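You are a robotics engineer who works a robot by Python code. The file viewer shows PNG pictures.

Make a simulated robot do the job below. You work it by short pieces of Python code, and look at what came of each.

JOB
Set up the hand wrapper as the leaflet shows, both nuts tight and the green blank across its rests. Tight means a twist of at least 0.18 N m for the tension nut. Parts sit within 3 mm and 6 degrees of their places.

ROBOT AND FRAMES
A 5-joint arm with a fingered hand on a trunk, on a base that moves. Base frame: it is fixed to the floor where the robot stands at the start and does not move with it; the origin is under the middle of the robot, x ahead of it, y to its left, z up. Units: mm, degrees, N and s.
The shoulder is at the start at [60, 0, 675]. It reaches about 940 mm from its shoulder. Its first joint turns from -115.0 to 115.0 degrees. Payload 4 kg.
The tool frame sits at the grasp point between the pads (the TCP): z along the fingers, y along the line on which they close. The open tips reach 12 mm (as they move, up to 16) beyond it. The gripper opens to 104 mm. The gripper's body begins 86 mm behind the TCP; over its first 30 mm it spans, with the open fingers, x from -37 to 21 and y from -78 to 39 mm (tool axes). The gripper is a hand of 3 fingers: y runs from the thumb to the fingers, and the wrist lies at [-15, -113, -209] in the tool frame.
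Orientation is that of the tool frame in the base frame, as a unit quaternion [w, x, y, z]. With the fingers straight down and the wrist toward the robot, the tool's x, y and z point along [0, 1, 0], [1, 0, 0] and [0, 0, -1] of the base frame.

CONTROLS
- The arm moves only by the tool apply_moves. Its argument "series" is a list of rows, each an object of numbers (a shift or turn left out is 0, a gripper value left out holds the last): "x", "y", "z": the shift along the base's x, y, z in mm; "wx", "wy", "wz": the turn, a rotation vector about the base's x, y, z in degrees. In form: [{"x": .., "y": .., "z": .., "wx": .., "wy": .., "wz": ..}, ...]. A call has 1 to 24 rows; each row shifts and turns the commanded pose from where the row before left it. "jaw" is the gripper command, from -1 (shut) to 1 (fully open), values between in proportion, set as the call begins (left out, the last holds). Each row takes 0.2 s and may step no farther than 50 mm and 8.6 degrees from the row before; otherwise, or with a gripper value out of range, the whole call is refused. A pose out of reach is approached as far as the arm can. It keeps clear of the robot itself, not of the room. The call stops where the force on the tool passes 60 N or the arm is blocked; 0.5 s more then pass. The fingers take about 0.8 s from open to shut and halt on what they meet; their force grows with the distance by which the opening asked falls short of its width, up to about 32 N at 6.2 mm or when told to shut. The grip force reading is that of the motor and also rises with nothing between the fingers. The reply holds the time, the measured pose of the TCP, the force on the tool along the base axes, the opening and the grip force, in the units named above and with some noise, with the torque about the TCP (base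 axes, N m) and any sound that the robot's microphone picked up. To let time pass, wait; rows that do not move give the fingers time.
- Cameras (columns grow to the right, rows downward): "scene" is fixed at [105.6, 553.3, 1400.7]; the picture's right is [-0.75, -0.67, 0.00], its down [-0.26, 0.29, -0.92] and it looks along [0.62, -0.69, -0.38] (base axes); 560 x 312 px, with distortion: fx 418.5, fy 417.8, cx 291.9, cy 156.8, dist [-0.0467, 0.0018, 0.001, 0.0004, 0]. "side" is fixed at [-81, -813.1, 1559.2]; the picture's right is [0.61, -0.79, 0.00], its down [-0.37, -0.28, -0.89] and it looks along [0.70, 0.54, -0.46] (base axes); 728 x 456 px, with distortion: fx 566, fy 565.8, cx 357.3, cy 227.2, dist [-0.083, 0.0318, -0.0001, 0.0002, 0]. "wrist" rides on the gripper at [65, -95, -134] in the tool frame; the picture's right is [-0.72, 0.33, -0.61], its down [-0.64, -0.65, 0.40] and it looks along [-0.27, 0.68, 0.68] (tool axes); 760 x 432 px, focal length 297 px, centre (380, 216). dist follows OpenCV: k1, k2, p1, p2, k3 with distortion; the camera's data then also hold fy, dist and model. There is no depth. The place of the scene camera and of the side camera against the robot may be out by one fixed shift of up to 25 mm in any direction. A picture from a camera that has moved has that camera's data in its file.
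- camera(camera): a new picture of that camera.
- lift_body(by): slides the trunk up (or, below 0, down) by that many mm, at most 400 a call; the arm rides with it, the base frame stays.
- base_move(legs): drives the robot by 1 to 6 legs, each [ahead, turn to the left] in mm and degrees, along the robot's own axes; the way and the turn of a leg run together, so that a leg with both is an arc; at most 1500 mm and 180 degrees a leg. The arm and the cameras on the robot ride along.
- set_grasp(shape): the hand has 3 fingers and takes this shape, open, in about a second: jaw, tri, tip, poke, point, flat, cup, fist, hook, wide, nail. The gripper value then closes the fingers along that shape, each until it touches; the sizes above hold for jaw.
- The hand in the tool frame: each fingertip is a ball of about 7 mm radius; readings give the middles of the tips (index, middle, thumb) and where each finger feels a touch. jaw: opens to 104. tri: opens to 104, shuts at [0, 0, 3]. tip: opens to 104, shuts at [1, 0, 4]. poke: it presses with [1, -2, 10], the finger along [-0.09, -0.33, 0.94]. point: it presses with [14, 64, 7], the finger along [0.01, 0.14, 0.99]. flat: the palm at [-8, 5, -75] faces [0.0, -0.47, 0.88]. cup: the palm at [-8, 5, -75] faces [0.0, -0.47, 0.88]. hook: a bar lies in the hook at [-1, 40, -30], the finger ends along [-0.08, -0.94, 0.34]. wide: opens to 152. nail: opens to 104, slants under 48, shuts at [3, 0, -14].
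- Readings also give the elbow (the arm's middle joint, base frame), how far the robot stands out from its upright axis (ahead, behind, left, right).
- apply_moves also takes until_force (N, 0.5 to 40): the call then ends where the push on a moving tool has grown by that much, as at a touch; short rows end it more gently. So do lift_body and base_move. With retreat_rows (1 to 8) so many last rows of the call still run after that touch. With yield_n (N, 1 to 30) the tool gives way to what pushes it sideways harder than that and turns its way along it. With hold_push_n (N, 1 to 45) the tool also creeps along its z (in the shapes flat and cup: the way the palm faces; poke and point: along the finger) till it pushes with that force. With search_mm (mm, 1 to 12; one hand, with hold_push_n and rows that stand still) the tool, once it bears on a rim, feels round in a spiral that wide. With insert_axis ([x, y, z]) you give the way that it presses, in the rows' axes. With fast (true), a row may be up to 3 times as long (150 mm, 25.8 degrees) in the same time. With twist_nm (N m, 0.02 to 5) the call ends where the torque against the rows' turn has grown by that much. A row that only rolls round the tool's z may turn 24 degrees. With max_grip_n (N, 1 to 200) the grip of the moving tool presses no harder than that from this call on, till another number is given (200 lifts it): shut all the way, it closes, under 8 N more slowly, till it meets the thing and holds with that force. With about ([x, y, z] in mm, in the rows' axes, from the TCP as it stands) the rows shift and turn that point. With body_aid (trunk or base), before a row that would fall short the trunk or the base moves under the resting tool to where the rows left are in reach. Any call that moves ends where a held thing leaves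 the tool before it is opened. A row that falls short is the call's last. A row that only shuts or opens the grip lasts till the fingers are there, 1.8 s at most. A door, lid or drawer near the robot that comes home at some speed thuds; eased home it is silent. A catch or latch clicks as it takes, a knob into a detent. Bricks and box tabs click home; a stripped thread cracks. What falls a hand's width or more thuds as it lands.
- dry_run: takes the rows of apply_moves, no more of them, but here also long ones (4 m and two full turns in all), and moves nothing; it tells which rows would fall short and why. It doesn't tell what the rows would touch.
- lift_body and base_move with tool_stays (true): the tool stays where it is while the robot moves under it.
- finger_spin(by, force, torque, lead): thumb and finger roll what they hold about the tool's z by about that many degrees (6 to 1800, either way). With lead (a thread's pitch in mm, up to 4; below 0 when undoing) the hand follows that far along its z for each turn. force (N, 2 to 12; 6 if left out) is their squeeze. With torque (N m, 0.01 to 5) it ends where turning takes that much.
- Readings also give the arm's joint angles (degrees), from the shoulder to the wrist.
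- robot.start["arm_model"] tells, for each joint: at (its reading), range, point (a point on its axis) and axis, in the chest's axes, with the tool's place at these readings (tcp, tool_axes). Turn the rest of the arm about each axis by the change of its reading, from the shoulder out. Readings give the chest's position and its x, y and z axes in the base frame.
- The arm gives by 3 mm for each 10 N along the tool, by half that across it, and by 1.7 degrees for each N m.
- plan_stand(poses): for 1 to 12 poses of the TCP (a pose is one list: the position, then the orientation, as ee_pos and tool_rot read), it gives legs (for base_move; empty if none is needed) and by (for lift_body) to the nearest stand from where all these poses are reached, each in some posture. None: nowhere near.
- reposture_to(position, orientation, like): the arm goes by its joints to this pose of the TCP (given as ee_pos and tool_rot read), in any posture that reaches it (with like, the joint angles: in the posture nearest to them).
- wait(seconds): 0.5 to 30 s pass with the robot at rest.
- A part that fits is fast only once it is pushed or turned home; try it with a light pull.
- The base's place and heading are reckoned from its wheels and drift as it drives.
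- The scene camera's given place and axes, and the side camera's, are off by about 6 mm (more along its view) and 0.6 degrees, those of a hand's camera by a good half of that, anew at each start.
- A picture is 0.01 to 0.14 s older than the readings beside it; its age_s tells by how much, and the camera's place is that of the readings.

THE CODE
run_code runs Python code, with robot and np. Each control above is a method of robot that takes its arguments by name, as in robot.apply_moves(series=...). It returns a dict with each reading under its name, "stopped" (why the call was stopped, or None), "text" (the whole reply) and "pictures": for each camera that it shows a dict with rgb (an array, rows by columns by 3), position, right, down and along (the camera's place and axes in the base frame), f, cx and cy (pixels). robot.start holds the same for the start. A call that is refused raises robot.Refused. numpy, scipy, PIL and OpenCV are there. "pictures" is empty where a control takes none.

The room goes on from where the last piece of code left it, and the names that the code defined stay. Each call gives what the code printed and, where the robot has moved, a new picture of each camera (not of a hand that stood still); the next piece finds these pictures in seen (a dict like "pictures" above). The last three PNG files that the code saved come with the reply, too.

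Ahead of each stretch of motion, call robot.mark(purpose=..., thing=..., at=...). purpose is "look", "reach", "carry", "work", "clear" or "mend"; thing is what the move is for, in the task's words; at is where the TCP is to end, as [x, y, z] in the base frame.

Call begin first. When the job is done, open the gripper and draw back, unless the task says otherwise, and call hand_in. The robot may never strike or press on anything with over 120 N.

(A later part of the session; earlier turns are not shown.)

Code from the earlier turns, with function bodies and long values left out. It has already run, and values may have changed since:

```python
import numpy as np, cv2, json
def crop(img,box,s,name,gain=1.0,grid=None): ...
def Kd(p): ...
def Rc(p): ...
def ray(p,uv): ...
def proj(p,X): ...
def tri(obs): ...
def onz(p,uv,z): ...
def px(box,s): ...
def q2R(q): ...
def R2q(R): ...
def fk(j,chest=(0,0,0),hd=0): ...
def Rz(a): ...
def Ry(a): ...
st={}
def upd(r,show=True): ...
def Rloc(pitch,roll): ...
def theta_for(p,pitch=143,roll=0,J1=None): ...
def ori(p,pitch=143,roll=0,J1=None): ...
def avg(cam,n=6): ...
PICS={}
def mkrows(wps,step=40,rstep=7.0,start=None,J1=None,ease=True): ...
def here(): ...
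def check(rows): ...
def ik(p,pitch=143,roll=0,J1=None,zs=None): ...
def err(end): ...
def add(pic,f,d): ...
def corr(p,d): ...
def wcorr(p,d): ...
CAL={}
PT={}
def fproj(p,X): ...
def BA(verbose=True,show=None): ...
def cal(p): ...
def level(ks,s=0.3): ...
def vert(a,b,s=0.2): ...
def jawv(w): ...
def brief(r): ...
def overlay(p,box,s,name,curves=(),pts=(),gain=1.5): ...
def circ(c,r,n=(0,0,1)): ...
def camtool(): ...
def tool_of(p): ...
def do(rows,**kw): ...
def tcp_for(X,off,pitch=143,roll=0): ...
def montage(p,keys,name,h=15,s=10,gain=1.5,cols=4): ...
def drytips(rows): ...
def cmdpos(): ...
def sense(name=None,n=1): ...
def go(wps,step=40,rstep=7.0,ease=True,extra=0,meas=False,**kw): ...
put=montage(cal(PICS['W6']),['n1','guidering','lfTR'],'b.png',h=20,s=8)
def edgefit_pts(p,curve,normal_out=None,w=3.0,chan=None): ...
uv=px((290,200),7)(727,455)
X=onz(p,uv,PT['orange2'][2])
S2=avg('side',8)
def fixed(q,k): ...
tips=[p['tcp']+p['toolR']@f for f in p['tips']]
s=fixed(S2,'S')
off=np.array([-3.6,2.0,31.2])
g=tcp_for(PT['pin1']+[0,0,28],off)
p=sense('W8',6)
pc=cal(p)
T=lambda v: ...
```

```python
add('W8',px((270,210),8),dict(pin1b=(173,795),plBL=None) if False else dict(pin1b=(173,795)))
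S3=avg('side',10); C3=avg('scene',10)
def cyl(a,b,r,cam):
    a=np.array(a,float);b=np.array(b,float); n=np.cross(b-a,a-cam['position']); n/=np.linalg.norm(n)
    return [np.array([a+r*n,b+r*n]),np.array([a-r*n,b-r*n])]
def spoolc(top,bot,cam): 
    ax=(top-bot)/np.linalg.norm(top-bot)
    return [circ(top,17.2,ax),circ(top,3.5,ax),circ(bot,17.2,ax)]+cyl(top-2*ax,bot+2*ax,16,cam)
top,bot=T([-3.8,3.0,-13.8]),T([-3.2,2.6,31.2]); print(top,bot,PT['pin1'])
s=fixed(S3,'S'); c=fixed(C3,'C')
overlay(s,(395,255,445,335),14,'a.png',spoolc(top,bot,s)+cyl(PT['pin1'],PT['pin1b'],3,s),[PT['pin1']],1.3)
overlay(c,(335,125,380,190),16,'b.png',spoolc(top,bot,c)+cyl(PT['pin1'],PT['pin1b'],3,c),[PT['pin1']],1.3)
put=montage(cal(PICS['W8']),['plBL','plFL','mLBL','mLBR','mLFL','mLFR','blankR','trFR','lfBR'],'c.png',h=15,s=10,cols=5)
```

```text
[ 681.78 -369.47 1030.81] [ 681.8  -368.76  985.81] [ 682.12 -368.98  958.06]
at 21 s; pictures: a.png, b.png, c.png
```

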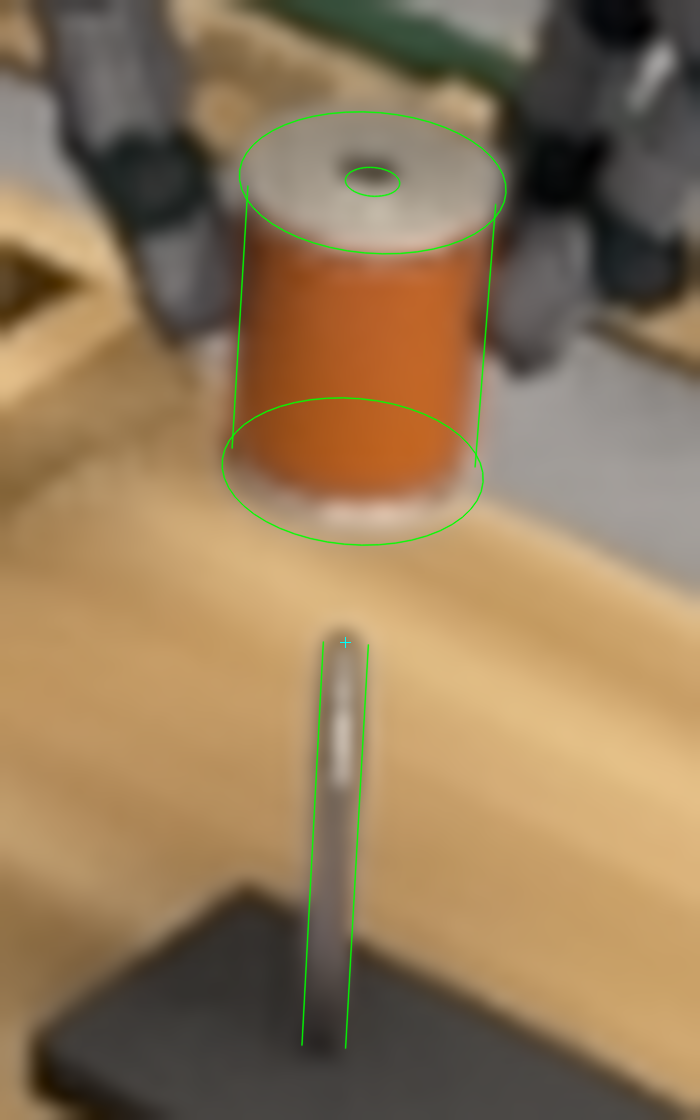

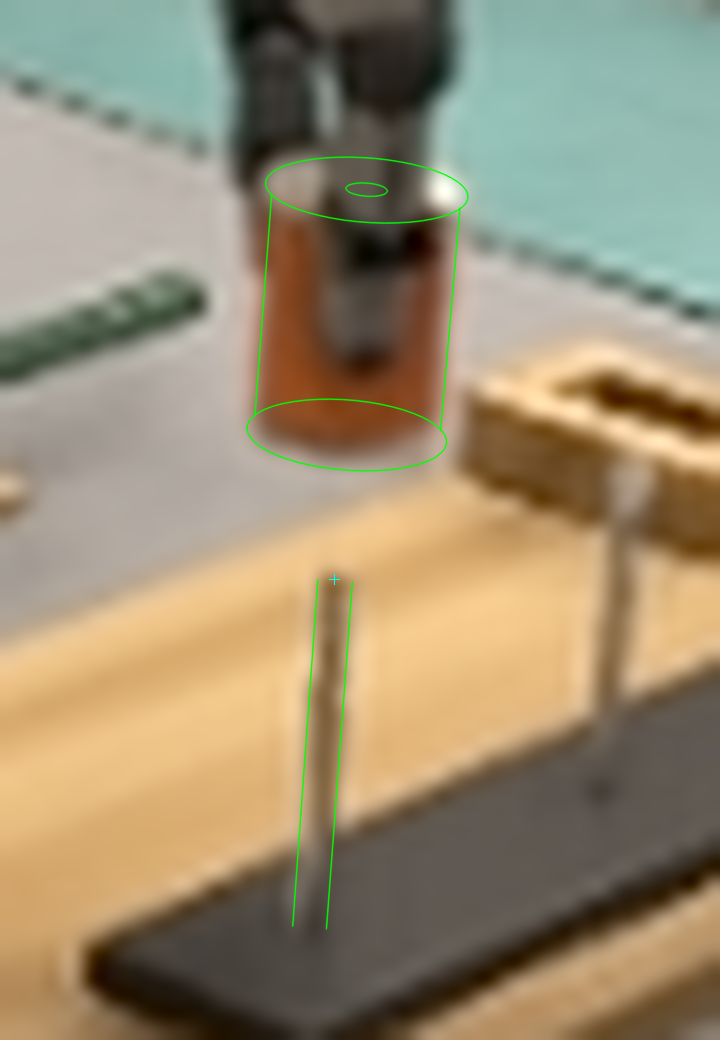

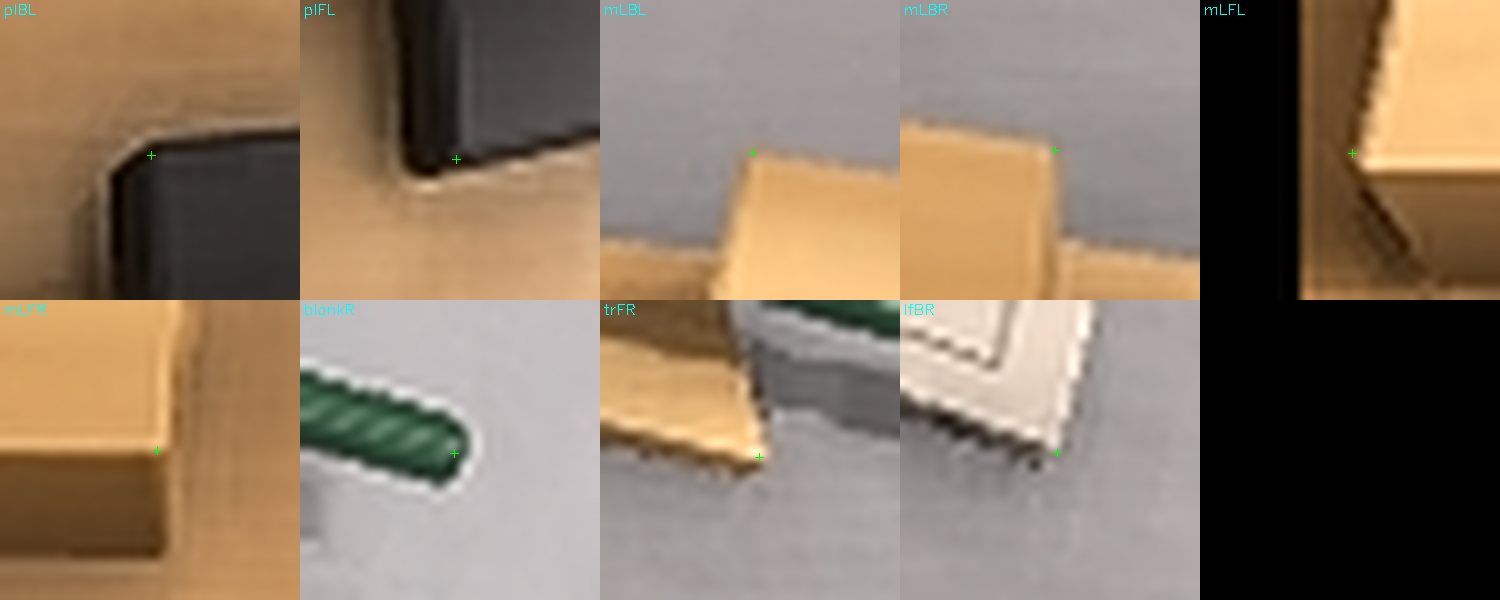

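```python
put('W8',plBL=(152,156),plFL=(459,155),mLBL=(752,152),mLBR=(1055,151),mLFL=(1355,168),mLFR=(163,452),blankR=(456,450),trFR=(768,460),lfBR=(1060,453))
BA(show=['pin1','pin1b','pin2','W8'])
pc=cal(PICS['W8'])
Xt=onz(pc,px((270,210),8)(988,437),p['tcp'][2]+13.8); offt=(Xt-p['tcp'])@p['toolR']; print(offt)
off=offt+[0.5,-0.3,45]; 
c0=cmdpos(); e=st['p']-c0; print('track',e)
g=tcp_for(PT['pin1'],off); print(g)
zs=PT['pin1b'][2]+31.2
robot.mark(purpose='carry',thing='orange spool',at=[g[0],g[1],zs])
a=g-[e[0],e[1],0]*np.array(0.5)
go([a+[0,0,8],a+[0,0,-15]],step=8,until_force=5)
```

```text
shift [ 0.16  2.34 12.69] S [ 0.21  0.7   2.   -0.08 -0.18  0.44] C [-0.02 -1.44 -3.93  0.02  0.42 -0.37]
wrist [ 0.12  0.6  -3.36 -0.21 -0.01 -0.19 -0.5  -0.6 ] sd [1.68 1.77 2.09 0.14 0.12 0.12] cost 47.88684481936868
W8 [ 0.05 -0.03 -0.04  0.03  0.01 -0.01]
pin1 [ 681.88 -368.64  958.36] sd [1.76 1.72 2.49] {}
pin2 [ 673.17 -452.75  958.37] sd [1.87 1.83 2.5 ] {}
pin1b [ 681.93 -368.61  890.65] sd [1.76 1.71 2.56] {}
mortR [ 758.19 -610.26  900.36] sd [2.36 2.27 2.62] {'S': [-0.1, 1.3]}
[ -3.78   2.81 -13.8 ]
track [-0.74  0.55  0.03]
[ 682.53 -364.57  989.56]
t: 22.9 | ee_pos: [683.4, -364.0, 974.0] | tool_rot: [0.0, 0.928, 0.372, -0.002] | ft_force: [-0.4, 0.5, 0.1] | moment: [0.02, -0.06, 0.0] | grip_width: 24.4 | finger_force: 17.7 | fingertips: [[5.8, 18.3, 3.7], [-10.7, 20.0, 3.2], [1.1, -21.6, 3.0]] | touch: [[4.2, 14.6, 3.9], [-7.8, 15.8, 4.5], [-0.3, -16.0, 2.7]] | joint angles: [46.4, 7.3, 0.0, 113.0, 0.0, 22.9, -0.1]
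tcp [ 683.36 -364.56  973.98] pos err [ 0.46  0.29 -0.59] rot err [0.02 0.22 0.09]
at 23 s; pictures: scene, wrist, side
```

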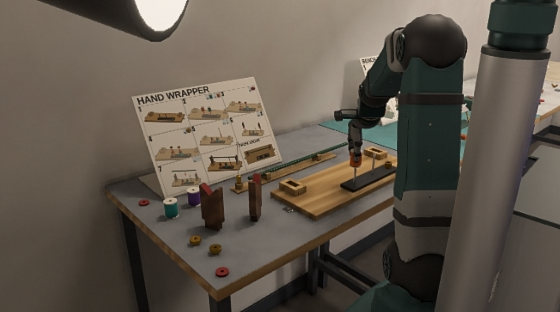

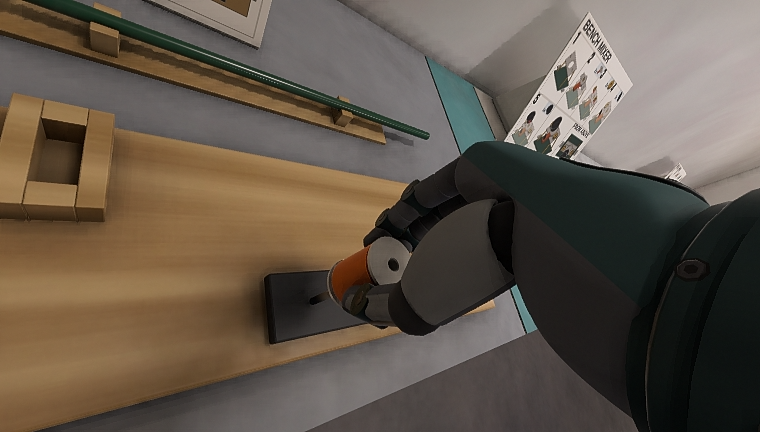

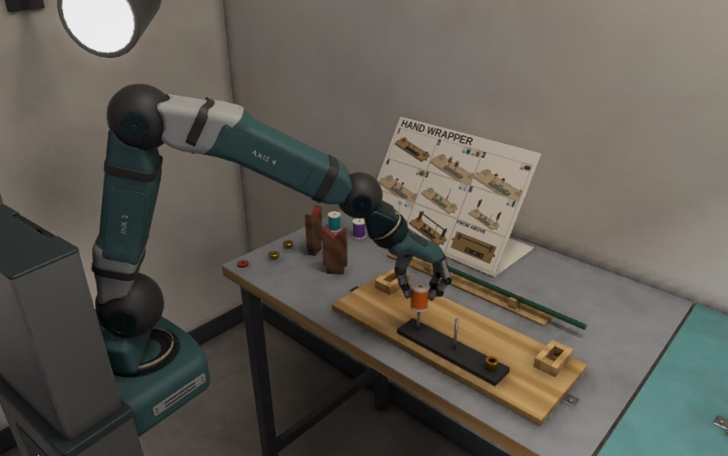

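```python
def down(ds,**kw):
    return do([dict(z=-float(d)) for d in ds],**kw)
r=down([8]*5+[4,2,2,2,1.5,1.5,1.5,1.5],until_force=5)
p=sense('W9',5); pc=cal(p)
overlay(pc,(270,210,430,350),8,'a.png',[circ(PT['pin1'],3),circ(PT['pin1b']+[0,0,45],17.2),circ(PT['pin1b'],17.2)],[],1.6)
```

```text
t: 26.5 | ee_pos: [683.6, -364.3, 920.9] | tool_rot: [0.001, 0.928, 0.372, 0.0] | ft_force: [-0.7, -0.2, 4.6] | moment: [-0.02, -0.03, -0.01] | grip_width: 24.5 | finger_force: 17.5 | fingertips: [[5.8, 18.3, 3.7], [-11.1, 18.3, 3.3], [1.1, -21.6, 3.0]] | touch: [[4.4, 14.5, 4.7], [-7.6, 15.5, 3.2], [1.1, -16.1, 2.8]] | joint angles: [46.4, 11.7, 0.0, 117.4, 0.0, 13.8, -0.1]
tcp [ 682.79 -364.95  921.15]
at 27 s; pictures: scene, wrist, side, a.png
```

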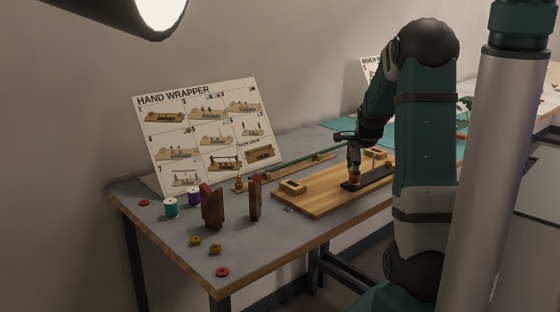

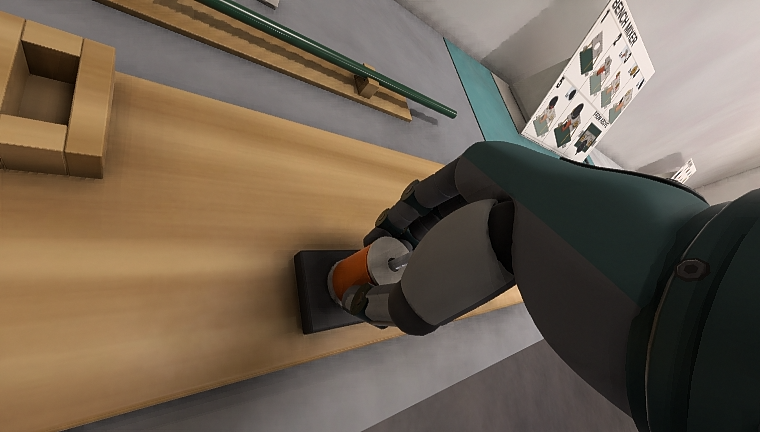

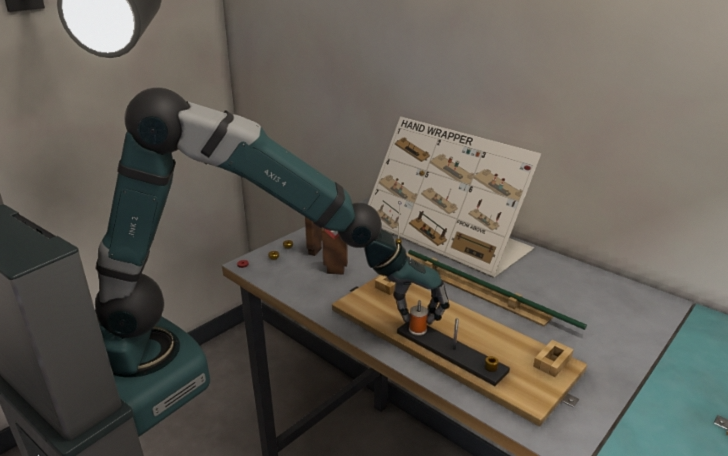

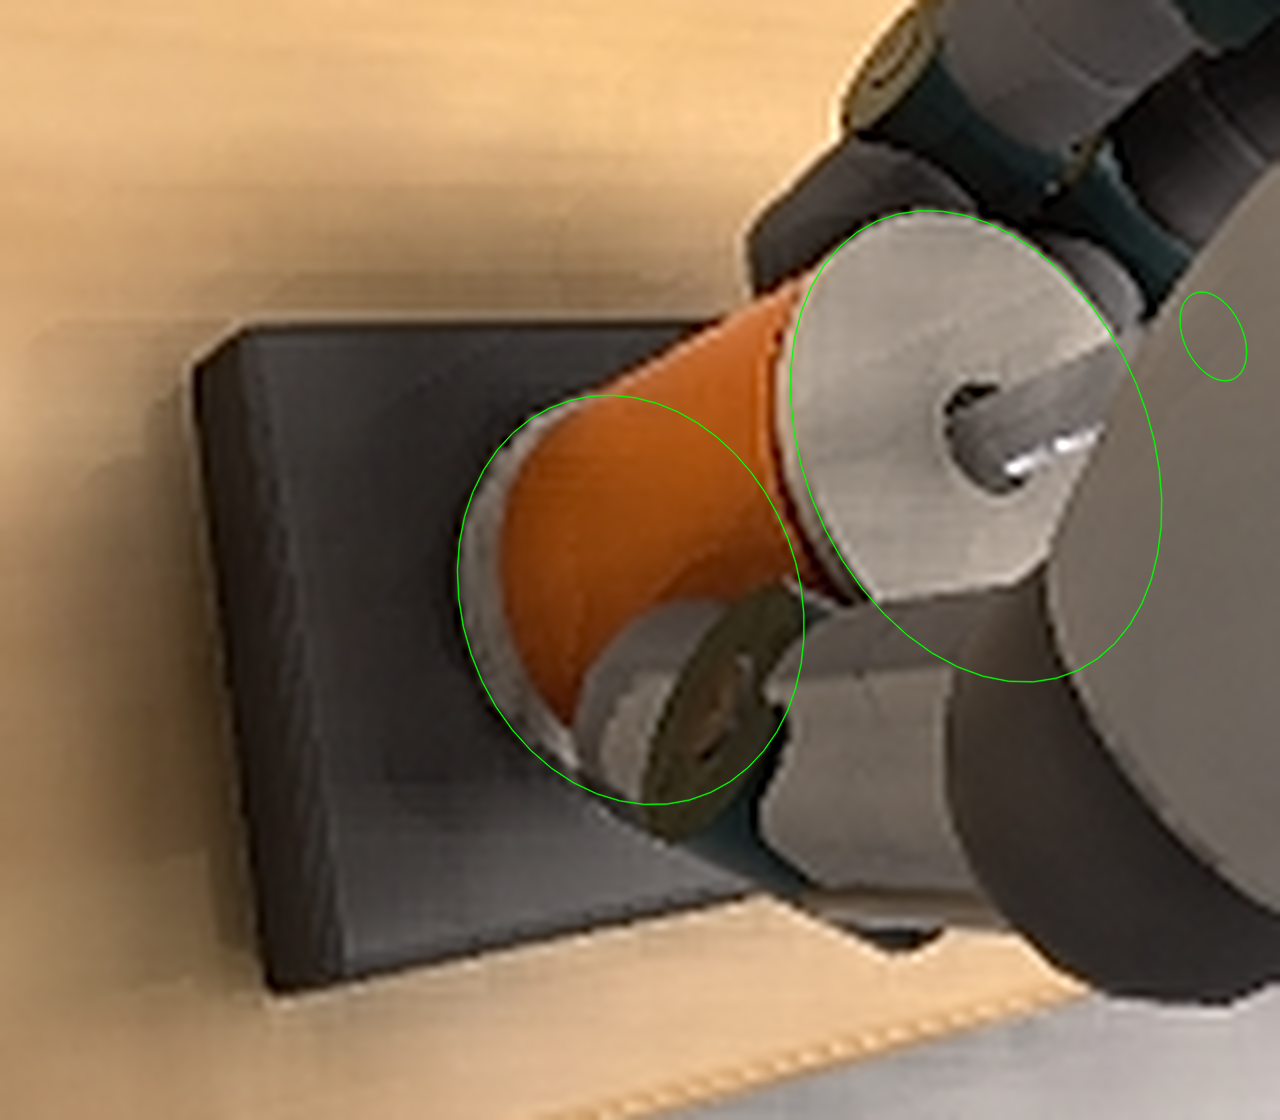

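```python
robot.mark(purpose='clear',thing='orange spool',at=[683,-365,985])
do([dict(z=0.5)],jaw=jawv(54))
g=tcp_for(PT['teal'],(-3.0,1.0,-13.5)); print(g)
robot.mark(purpose='reach',thing='teal spool',at=(g+[0,0,45]).tolist())
go([(683,-364,975),(720,-300,1030),(850,-80,1045),(940,45,1000),g+[0,0,45]],step=42)
p=sense('W10',6); pc=cal(p)
overlay(pc,(230,150,430,350),6,'a.png',[circ(PT['teal'],17.2),circ(PT['teal'],3.5),circ(PT['teal']-[0,0,45],17.2),circ(PT['w2'],15)],[],1.6)
crop(p['f32'],(380,0,760,220),4,'b.png',1.2,10)
```

```text
t: 28.2 | ee_pos: [683.1, -363.2, 919.3] | tool_rot: [0.0, 0.928, 0.372, 0.0] | ft_force: [0.1, -0.4, 0.0] | moment: [-0.01, 0.0, 0.05] | grip_width: 53.9 | finger_force: 0.1 | fingertips: [[6.5, 33.7, 3.5], [-11.0, 34.2, 4.3], [0.2, -36.0, 2.3]] | joint angles: [46.4, 11.7, 0.0, 117.3, 0.0, 13.9, -0.1]
tcp [ 683.27 -364.48  919.56]
[950.5   64.42 891.95]
t: 32.0 | ee_pos: [949.7, 64.3, 936.7] | tool_rot: [0.0, 0.681, 0.732, 0.001] | ft_force: [0.2, 0.3, 0.0] | moment: [0.01, -0.02, 0.03] | grip_width: 54.0 | finger_force: 0.1 | fingertips: [[6.5, 33.7, 3.5], [-11.0, 34.2, 4.3], [0.2, -36.0, 2.3]] | joint angles: [-4.4, 28.3, 0.0, 89.7, 0.0, 24.9, 0.2]
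tcp [950.54  64.23 936.94] pos err [ 0.04 -0.19 -0.01] rot err [ 0.08 -0.11 -0.27]
at 32 s; pictures: scene, wrist, side, a.png, b.png
```

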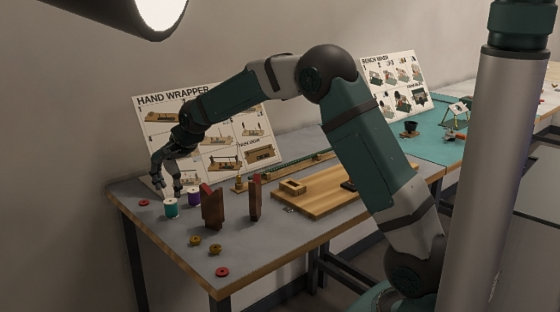

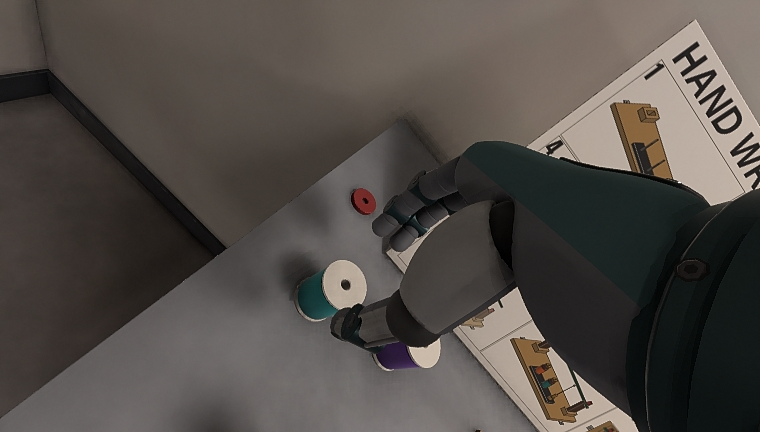

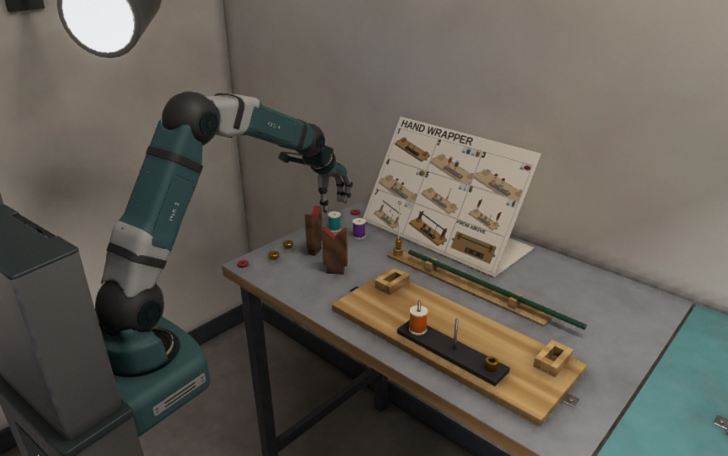

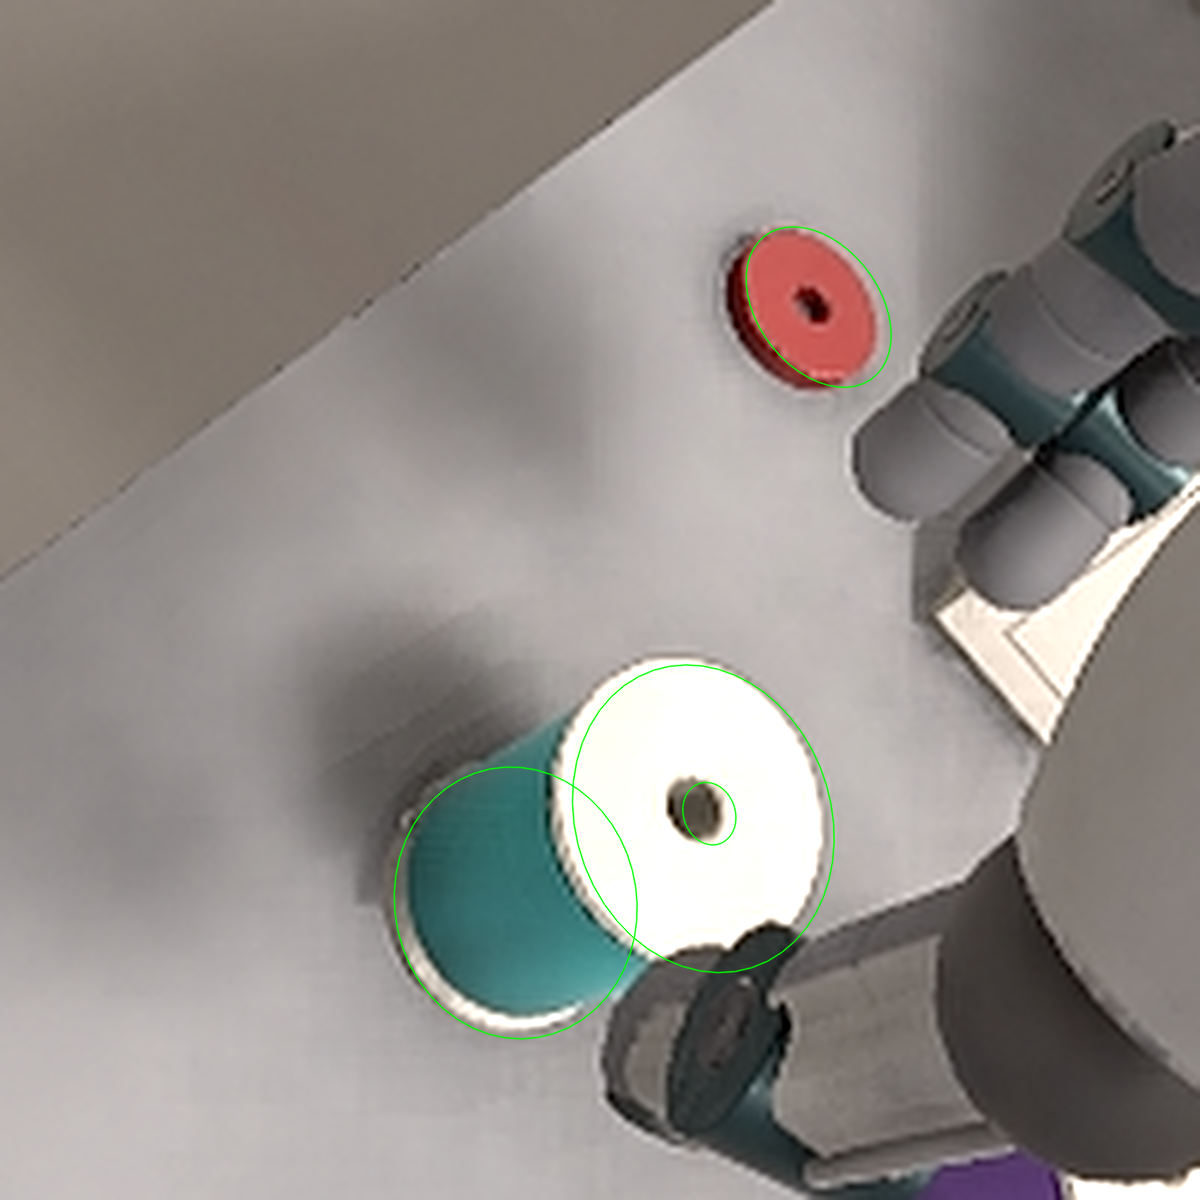

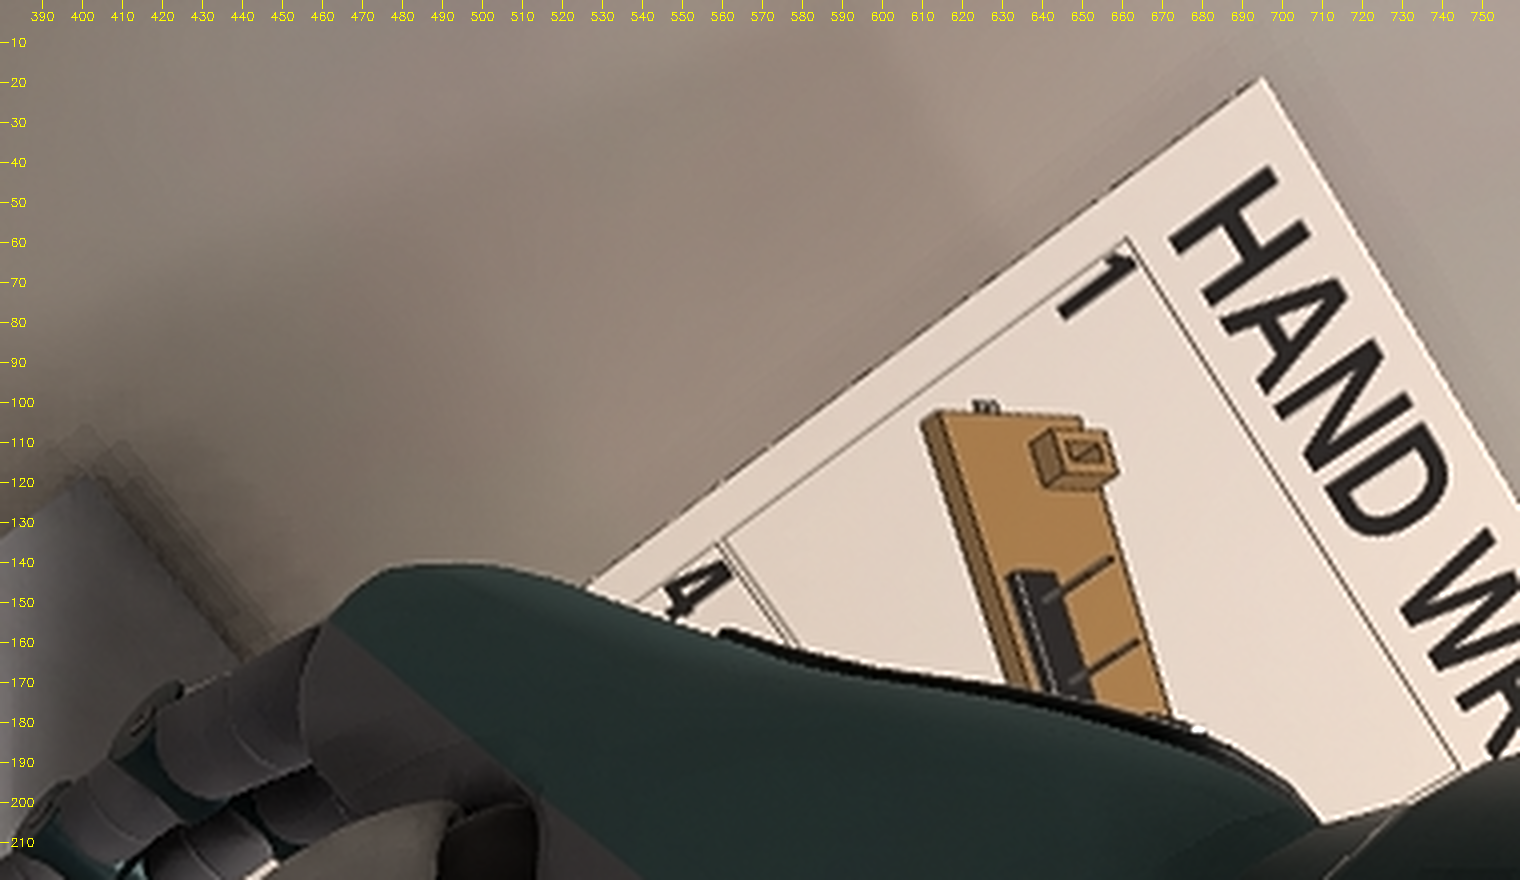

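```python
add('W10',px((230,150),6),dict(teal=(697,809),w2=(811,305),lfBL=(936,612))); add('W10',px((380,0),4),dict(lfTL=(1263,77)))
BA(show=['teal','w2','W10','pin2','w1'])
g=tcp_for(PT['teal'],(-3.5,2.0,-13.5)); print(g)
robot.mark(purpose='reach',thing='teal spool',at=g.tolist())
go([g+[0,0,22],g],step=18)
p=sense('W11',4); pc=cal(p)
overlay(pc,(290,200,440,360),6,'a.png',[circ(PT['teal'],17.2),circ(PT['teal'],3.5),circ(PT['teal']-[0,0,45],17.2)],[],1.6)
crop(PICS['W10']['f32'],(450,270,640,432),6,'b.png',1.3,10)
```

```text
shift [ 0.2   1.41 12.55] S [ 0.58  0.23  3.6  -0.1  -0.28  0.39] C [ 0.55 -1.06 -4.98  0.    0.34 -0.45]
wrist [-0.46  1.03 -3.83 -0.15 -0.05 -0.27 -0.46 -0.6 ] sd [1.63 1.61 2.02 0.13 0.11 0.1 ] cost 49.37481990152233
W10 [ 0.07 -0.21  0.17 -0.02 -0.05 -0.02]
teal [950.85  62.8  905.05] sd [1.78 1.6  2.58] {}
w1 [675.99 123.08 866.27] sd [1.45 1.32 2.64] {}
w2 [1061.45   77.96  866.3 ] sd [2.26 1.82 2.66] {}
pin2 [ 673.19 -451.77  958.21] sd [1.71 1.65 2.49] {}
mortR [ 758.43 -609.03  900.19] sd [2.13 2.04 2.62] {'S': [-0.1, 1.3]}
[948.58  66.13 891.55]
t: 33.2 | ee_pos: [948.5, 66.7, 892.7] | tool_rot: [-0.001, 0.677, 0.736, -0.001] | ft_force: [-0.4, 0.7, -0.1] | moment: [0.01, -0.02, -0.03] | grip_width: 54.0 | finger_force: 0.1 | fingertips: [[6.5, 33.7, 3.5], [-11.0, 34.2, 4.3], [0.2, -36.0, 2.3]] | joint angles: [-4.7, 31.5, 0.0, 92.4, 0.0, 19.3, -0.2]
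tcp [948.94  67.04 891.95] pos err [0.36 0.91 0.4 ] rot err [-0.11  0.2   0.19]
at 33 s; pictures: scene, wrist, side, a.png, b.png
```

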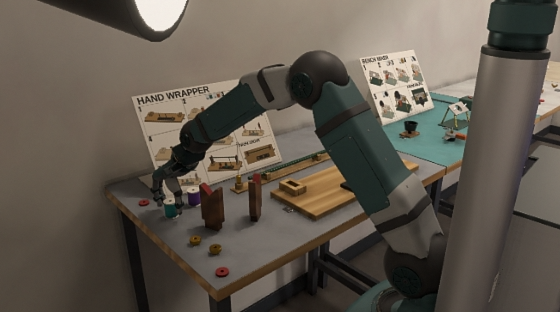

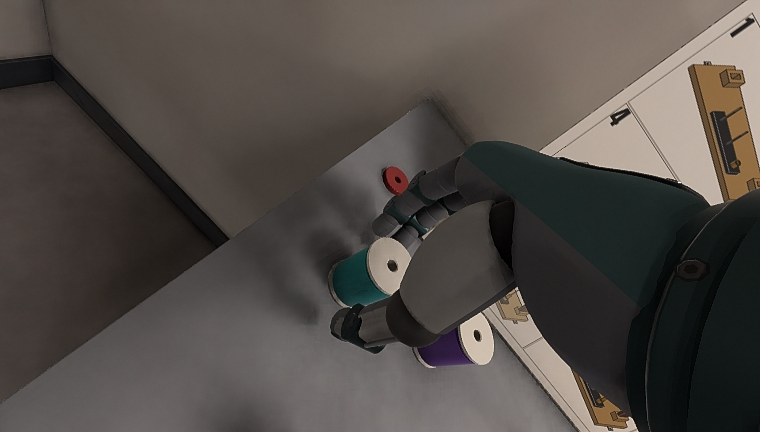

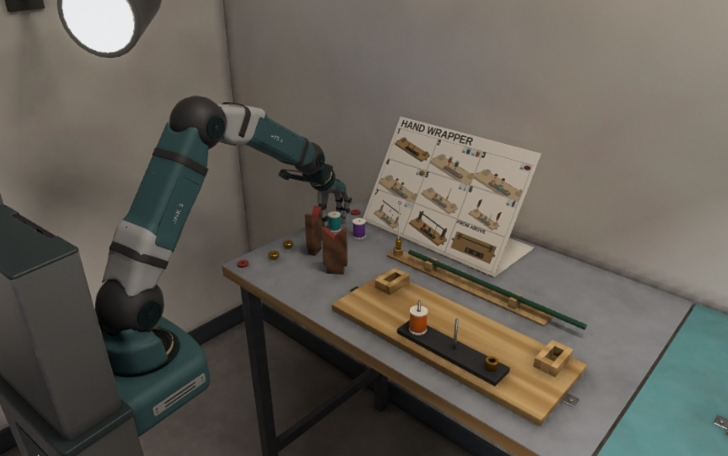

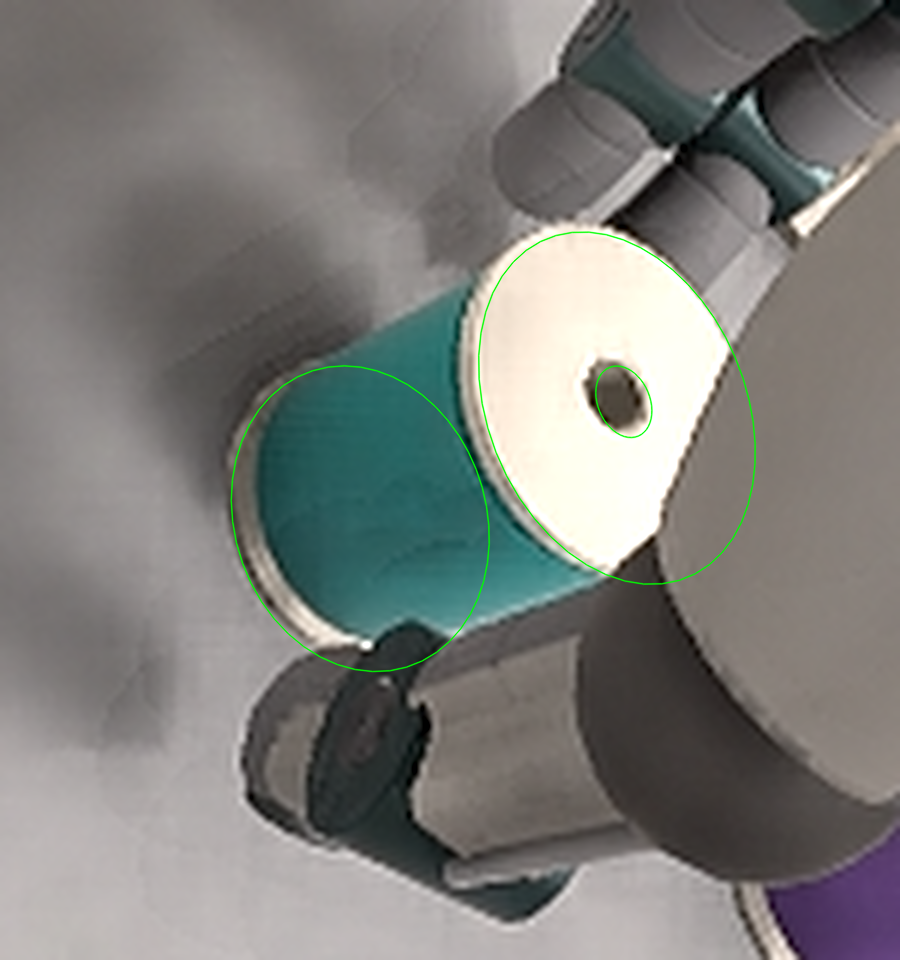

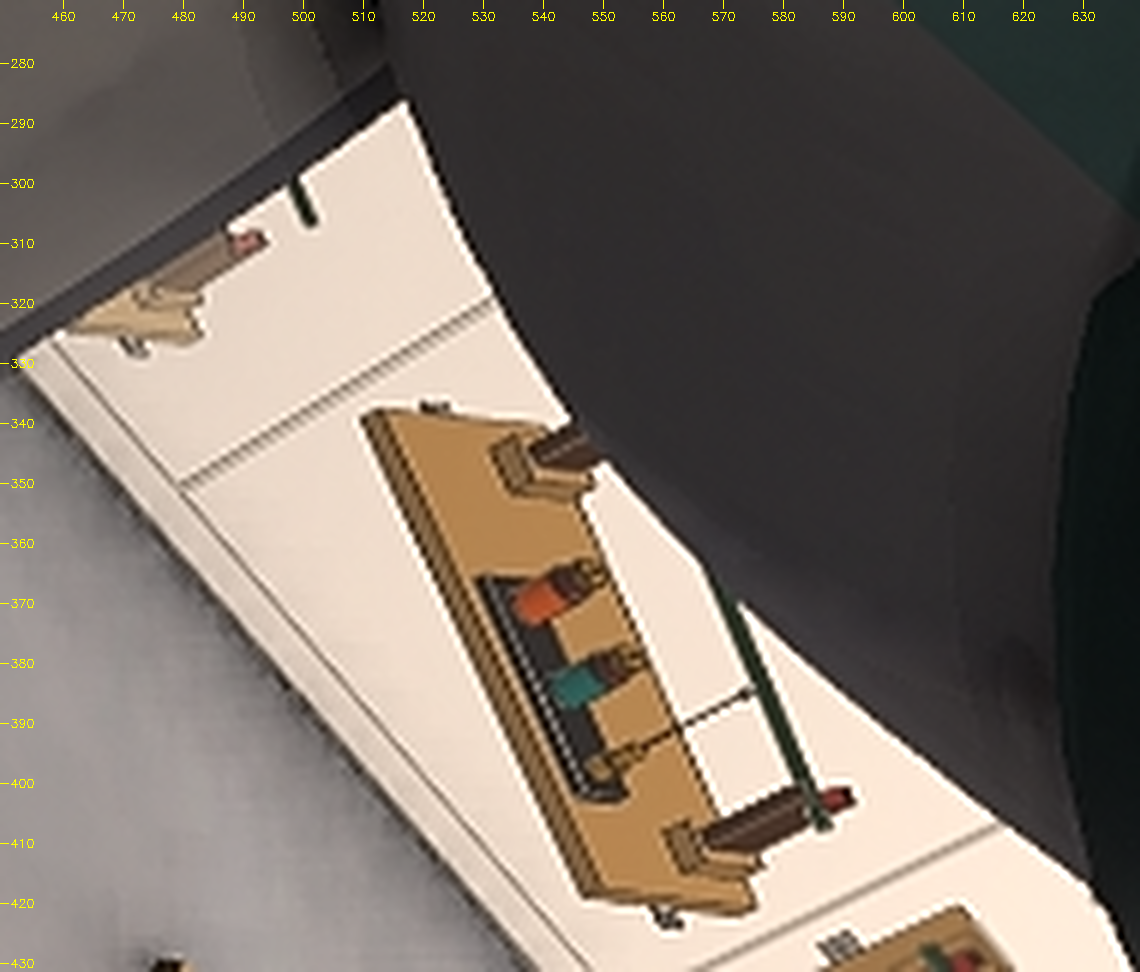

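```python
add('W11',px((290,200),6),dict(teal=(617,396)))
put11=montage(cal(PICS['W11']),['w2','purple'],'c.png')
r=do([dict(x=0.0)],jaw=-1,max_grip_n=18); zpick=st['p'][2]
assert 20<r['grip_width']<30 and r['finger_force']>12
p=sense('W12',4)
g=tcp_for(PT['pin2']+[0,0,30],(-3.3,2.5,31.7)); print(g)
robot.mark(purpose='carry',thing='teal spool',at=g.tolist())
go([(947,65,950),(900,5,1035),(790,-210,1050),(700,-400,1035),g],step=40)
p=sense('W13',6); pc=cal(p); T=lambda v:p['tcp']+p['toolR']@np.array(v,float)
zt=zpick-PT['teal'][2]; print(zt)
overlay(pc,(270,210,430,350),8,'a.png',[circ(T([-3.8,2.8,zt]),17.2),circ(T([-3.8,2.8,zt]),3.5),circ(T([-3.8,2.8,zt+45]),17.2),circ(PT['pin2'],3),circ(PT['pin2b'],3)],[],1.6)
S3=avg('side',10); s=fixed(S3,'S'); top,bot=T([-3.8,2.8,zt]),T([-3.8,2.8,zt+45])
overlay(s,(435,270,485,355),13,'b.png',spoolc(top,bot,s)+cyl(PT['pin2'],PT['pin2b'],3,s),[PT['pin2']],1.3)
```

```text
t: 35.0 | ee_pos: [948.3, 66.7, 892.7] | tool_rot: [-0.001, 0.678, 0.735, -0.001] | ft_force: [-0.5, 0.1, -0.4] | mean force: [0.09, -0.04, 0.36] | moment: [0.03, 0.01, 0.01] | grip_width: 24.5 | finger_force: 18.2 | fingertips: [[5.9, 17.0, 4.5], [-10.7, 18.7, 3.4], [0.2, -21.8, 2.9]] | touch: [[4.0, 12.4, 3.9], [-10.0, 15.4, 4.1], [-0.3, -17.3, 3.3]] | joint angles: [-4.7, 31.5, 0.0, 92.5, 0.0, 19.3, -0.1]
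tcp [948.58  67.04 891.7 ]
[ 674.3  -447.78 1019.91]
t: 39.9 | ee_pos: [675.4, -448.2, 1021.0] | tool_rot: [0.0, 0.947, 0.32, 0.0] | ft_force: [0.1, 0.3, -0.2] | moment: [-0.03, -0.03, 0.01] | grip_width: 22.4 | finger_force: 18.6 | fingertips: [[5.9, 17.0, 4.5], [-10.7, 18.7, 3.4], [0.5, -22.1, 3.5]] | touch: [[4.1, 13.2, 4.0], [-9.5, 14.4, 3.9], [0.7, -17.4, 3.1]] | joint angles: [52.7, 13.6, 0.0, 97.1, 0.0, 32.4, 0.0]
tcp [ 675.01 -448.43 1021.17] pos err [ 0.71 -0.65  1.27] rot err [0.01 0.08 0.04]
-13.344697866754473
at 40 s; pictures: scene, wrist, side, c.png, a.png, b.png
```

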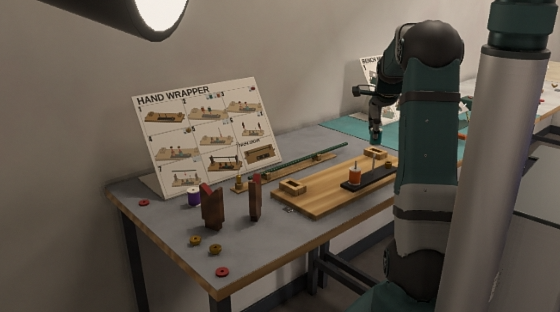

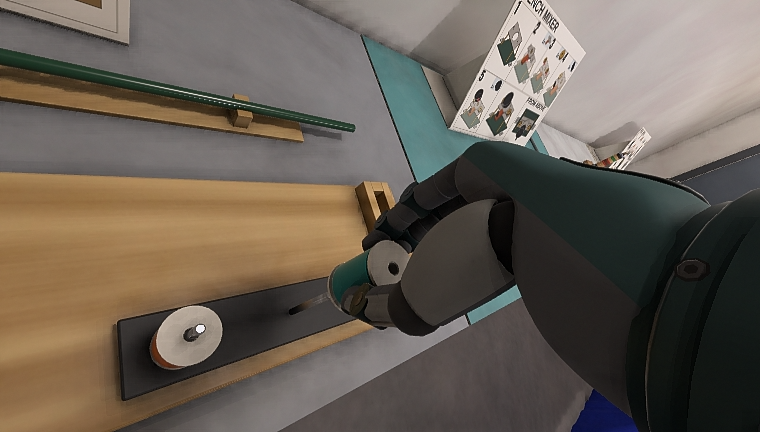

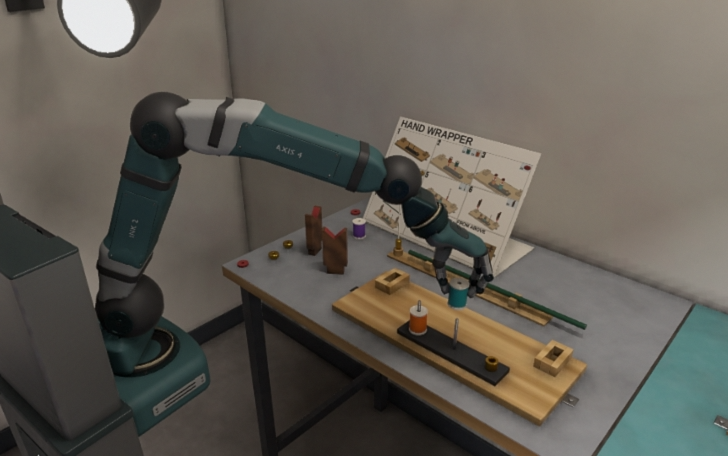

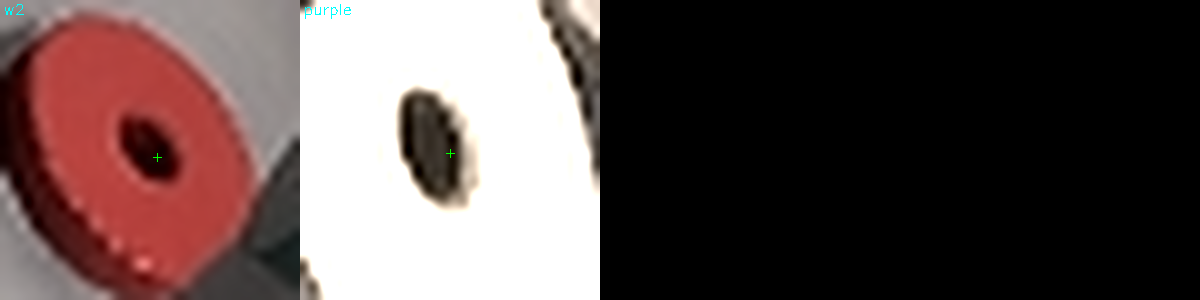

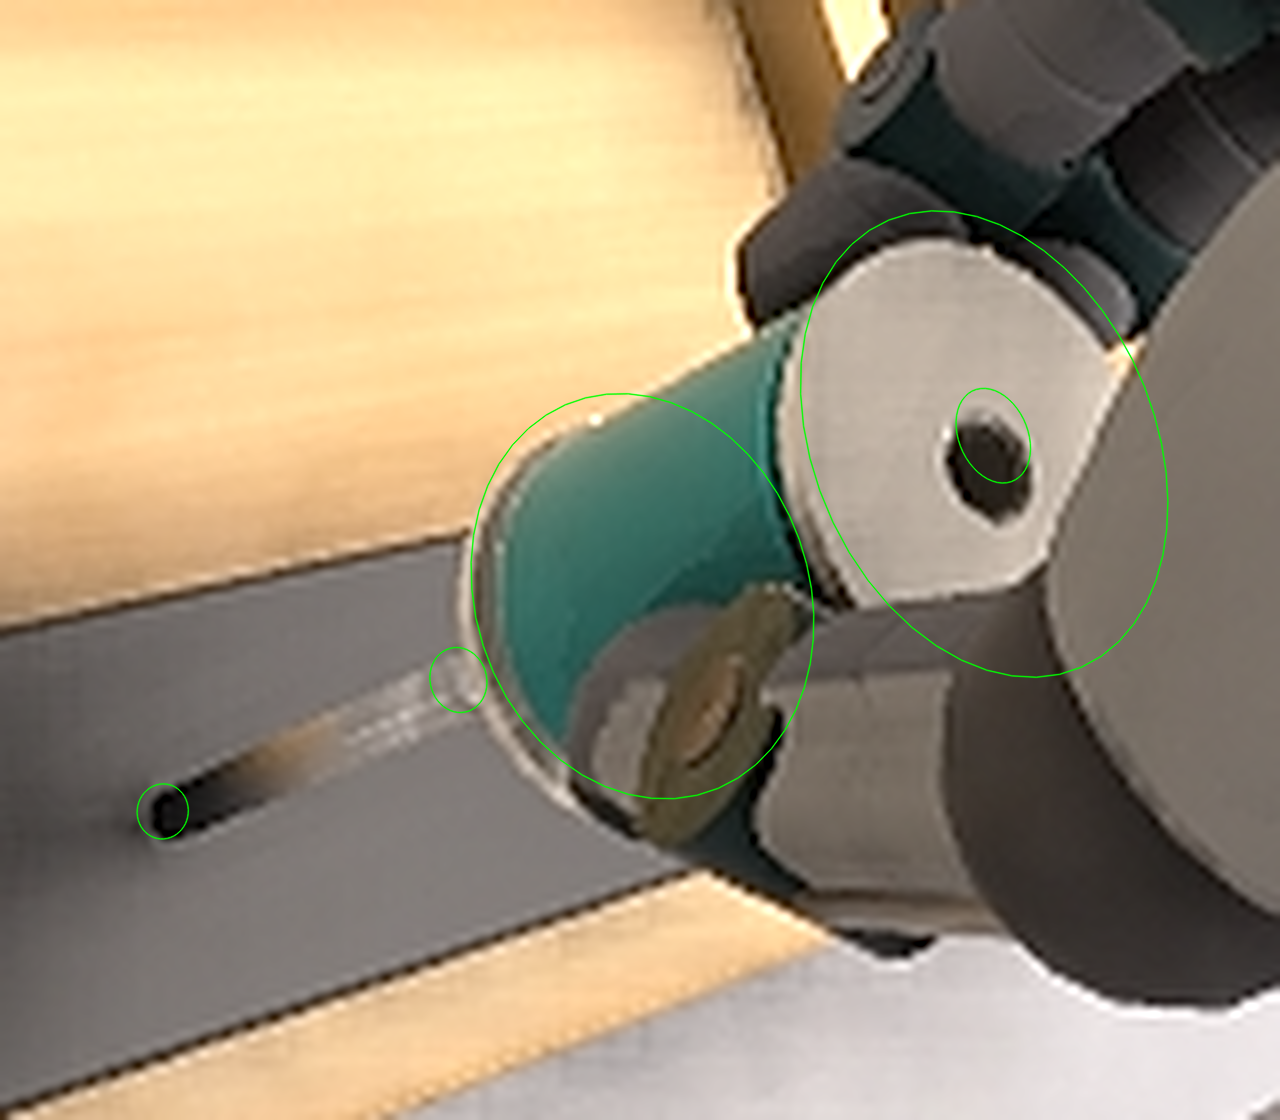

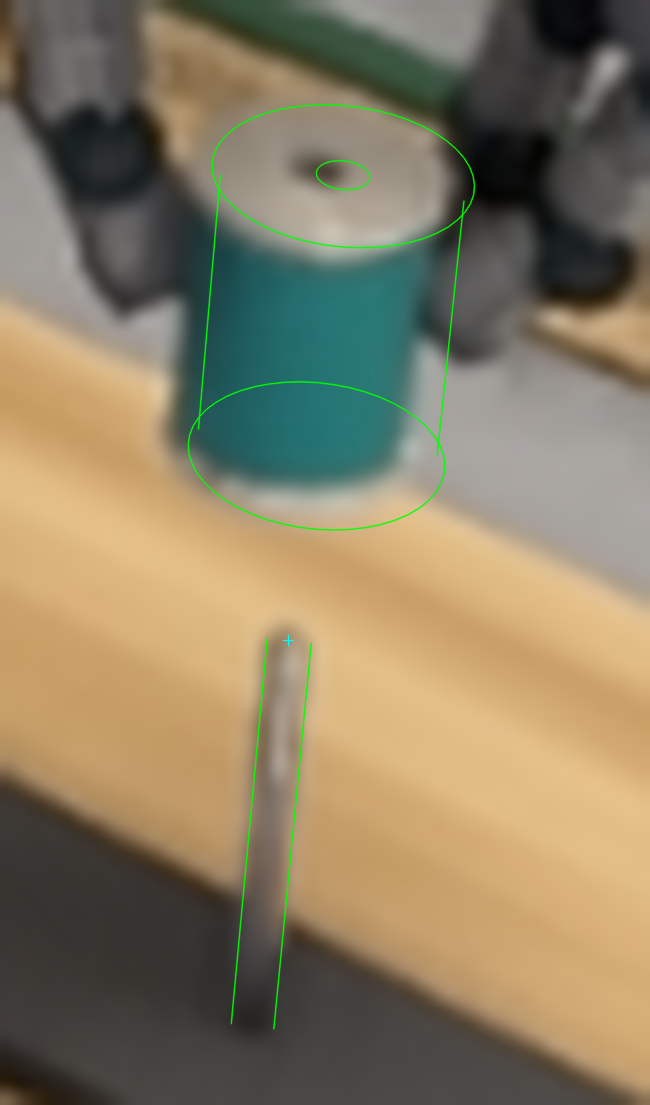

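```python
put11('W11',w2=(151,148),purple=(436,147))
add('W13',px((270,210),8),dict(pin2b=(175,812)))
put=montage(cal(PICS['W13']),['pin1','pin2','plBL','plFL','blankR','trFR','lfBR'],'c.png',h=15,s=10,gain=1.2)
X,e=tri([(pc,px((270,210),8)(989,468)),(s,px((435,270),13)(317,170))]); print(X,e,(X-p['tcp'])@p['toolR'])
X=onz(pc,px((270,210),8)(989,468),p['tcp'][2]-zt); print(X,(X-p['tcp'])@p['toolR'])
offt=(X-p['tcp'])@p['toolR']
top,bot=T(offt),T(offt+[0,0,45])
overlay(pc,(270,210,430,350),7,'a.png',spoolc(top,bot,pc),[],1.6)
overlay(s,(435,270,485,355),11,'b.png',spoolc(top,bot,s)+cyl(PT['pin2'],PT['pin2b'],3,s),[PT['pin2']],1.3)
```

```text
[ 671.54 -450.33 1035.44] [array([-0.1,  0.1]), array([ 0., -0.])] [ -3.93  -0.61 -14.26]
[ 671.62 -451.33 1034.52] [ -4.47   0.23 -13.34]
at 40 s; pictures: c.png, a.png, b.png
```

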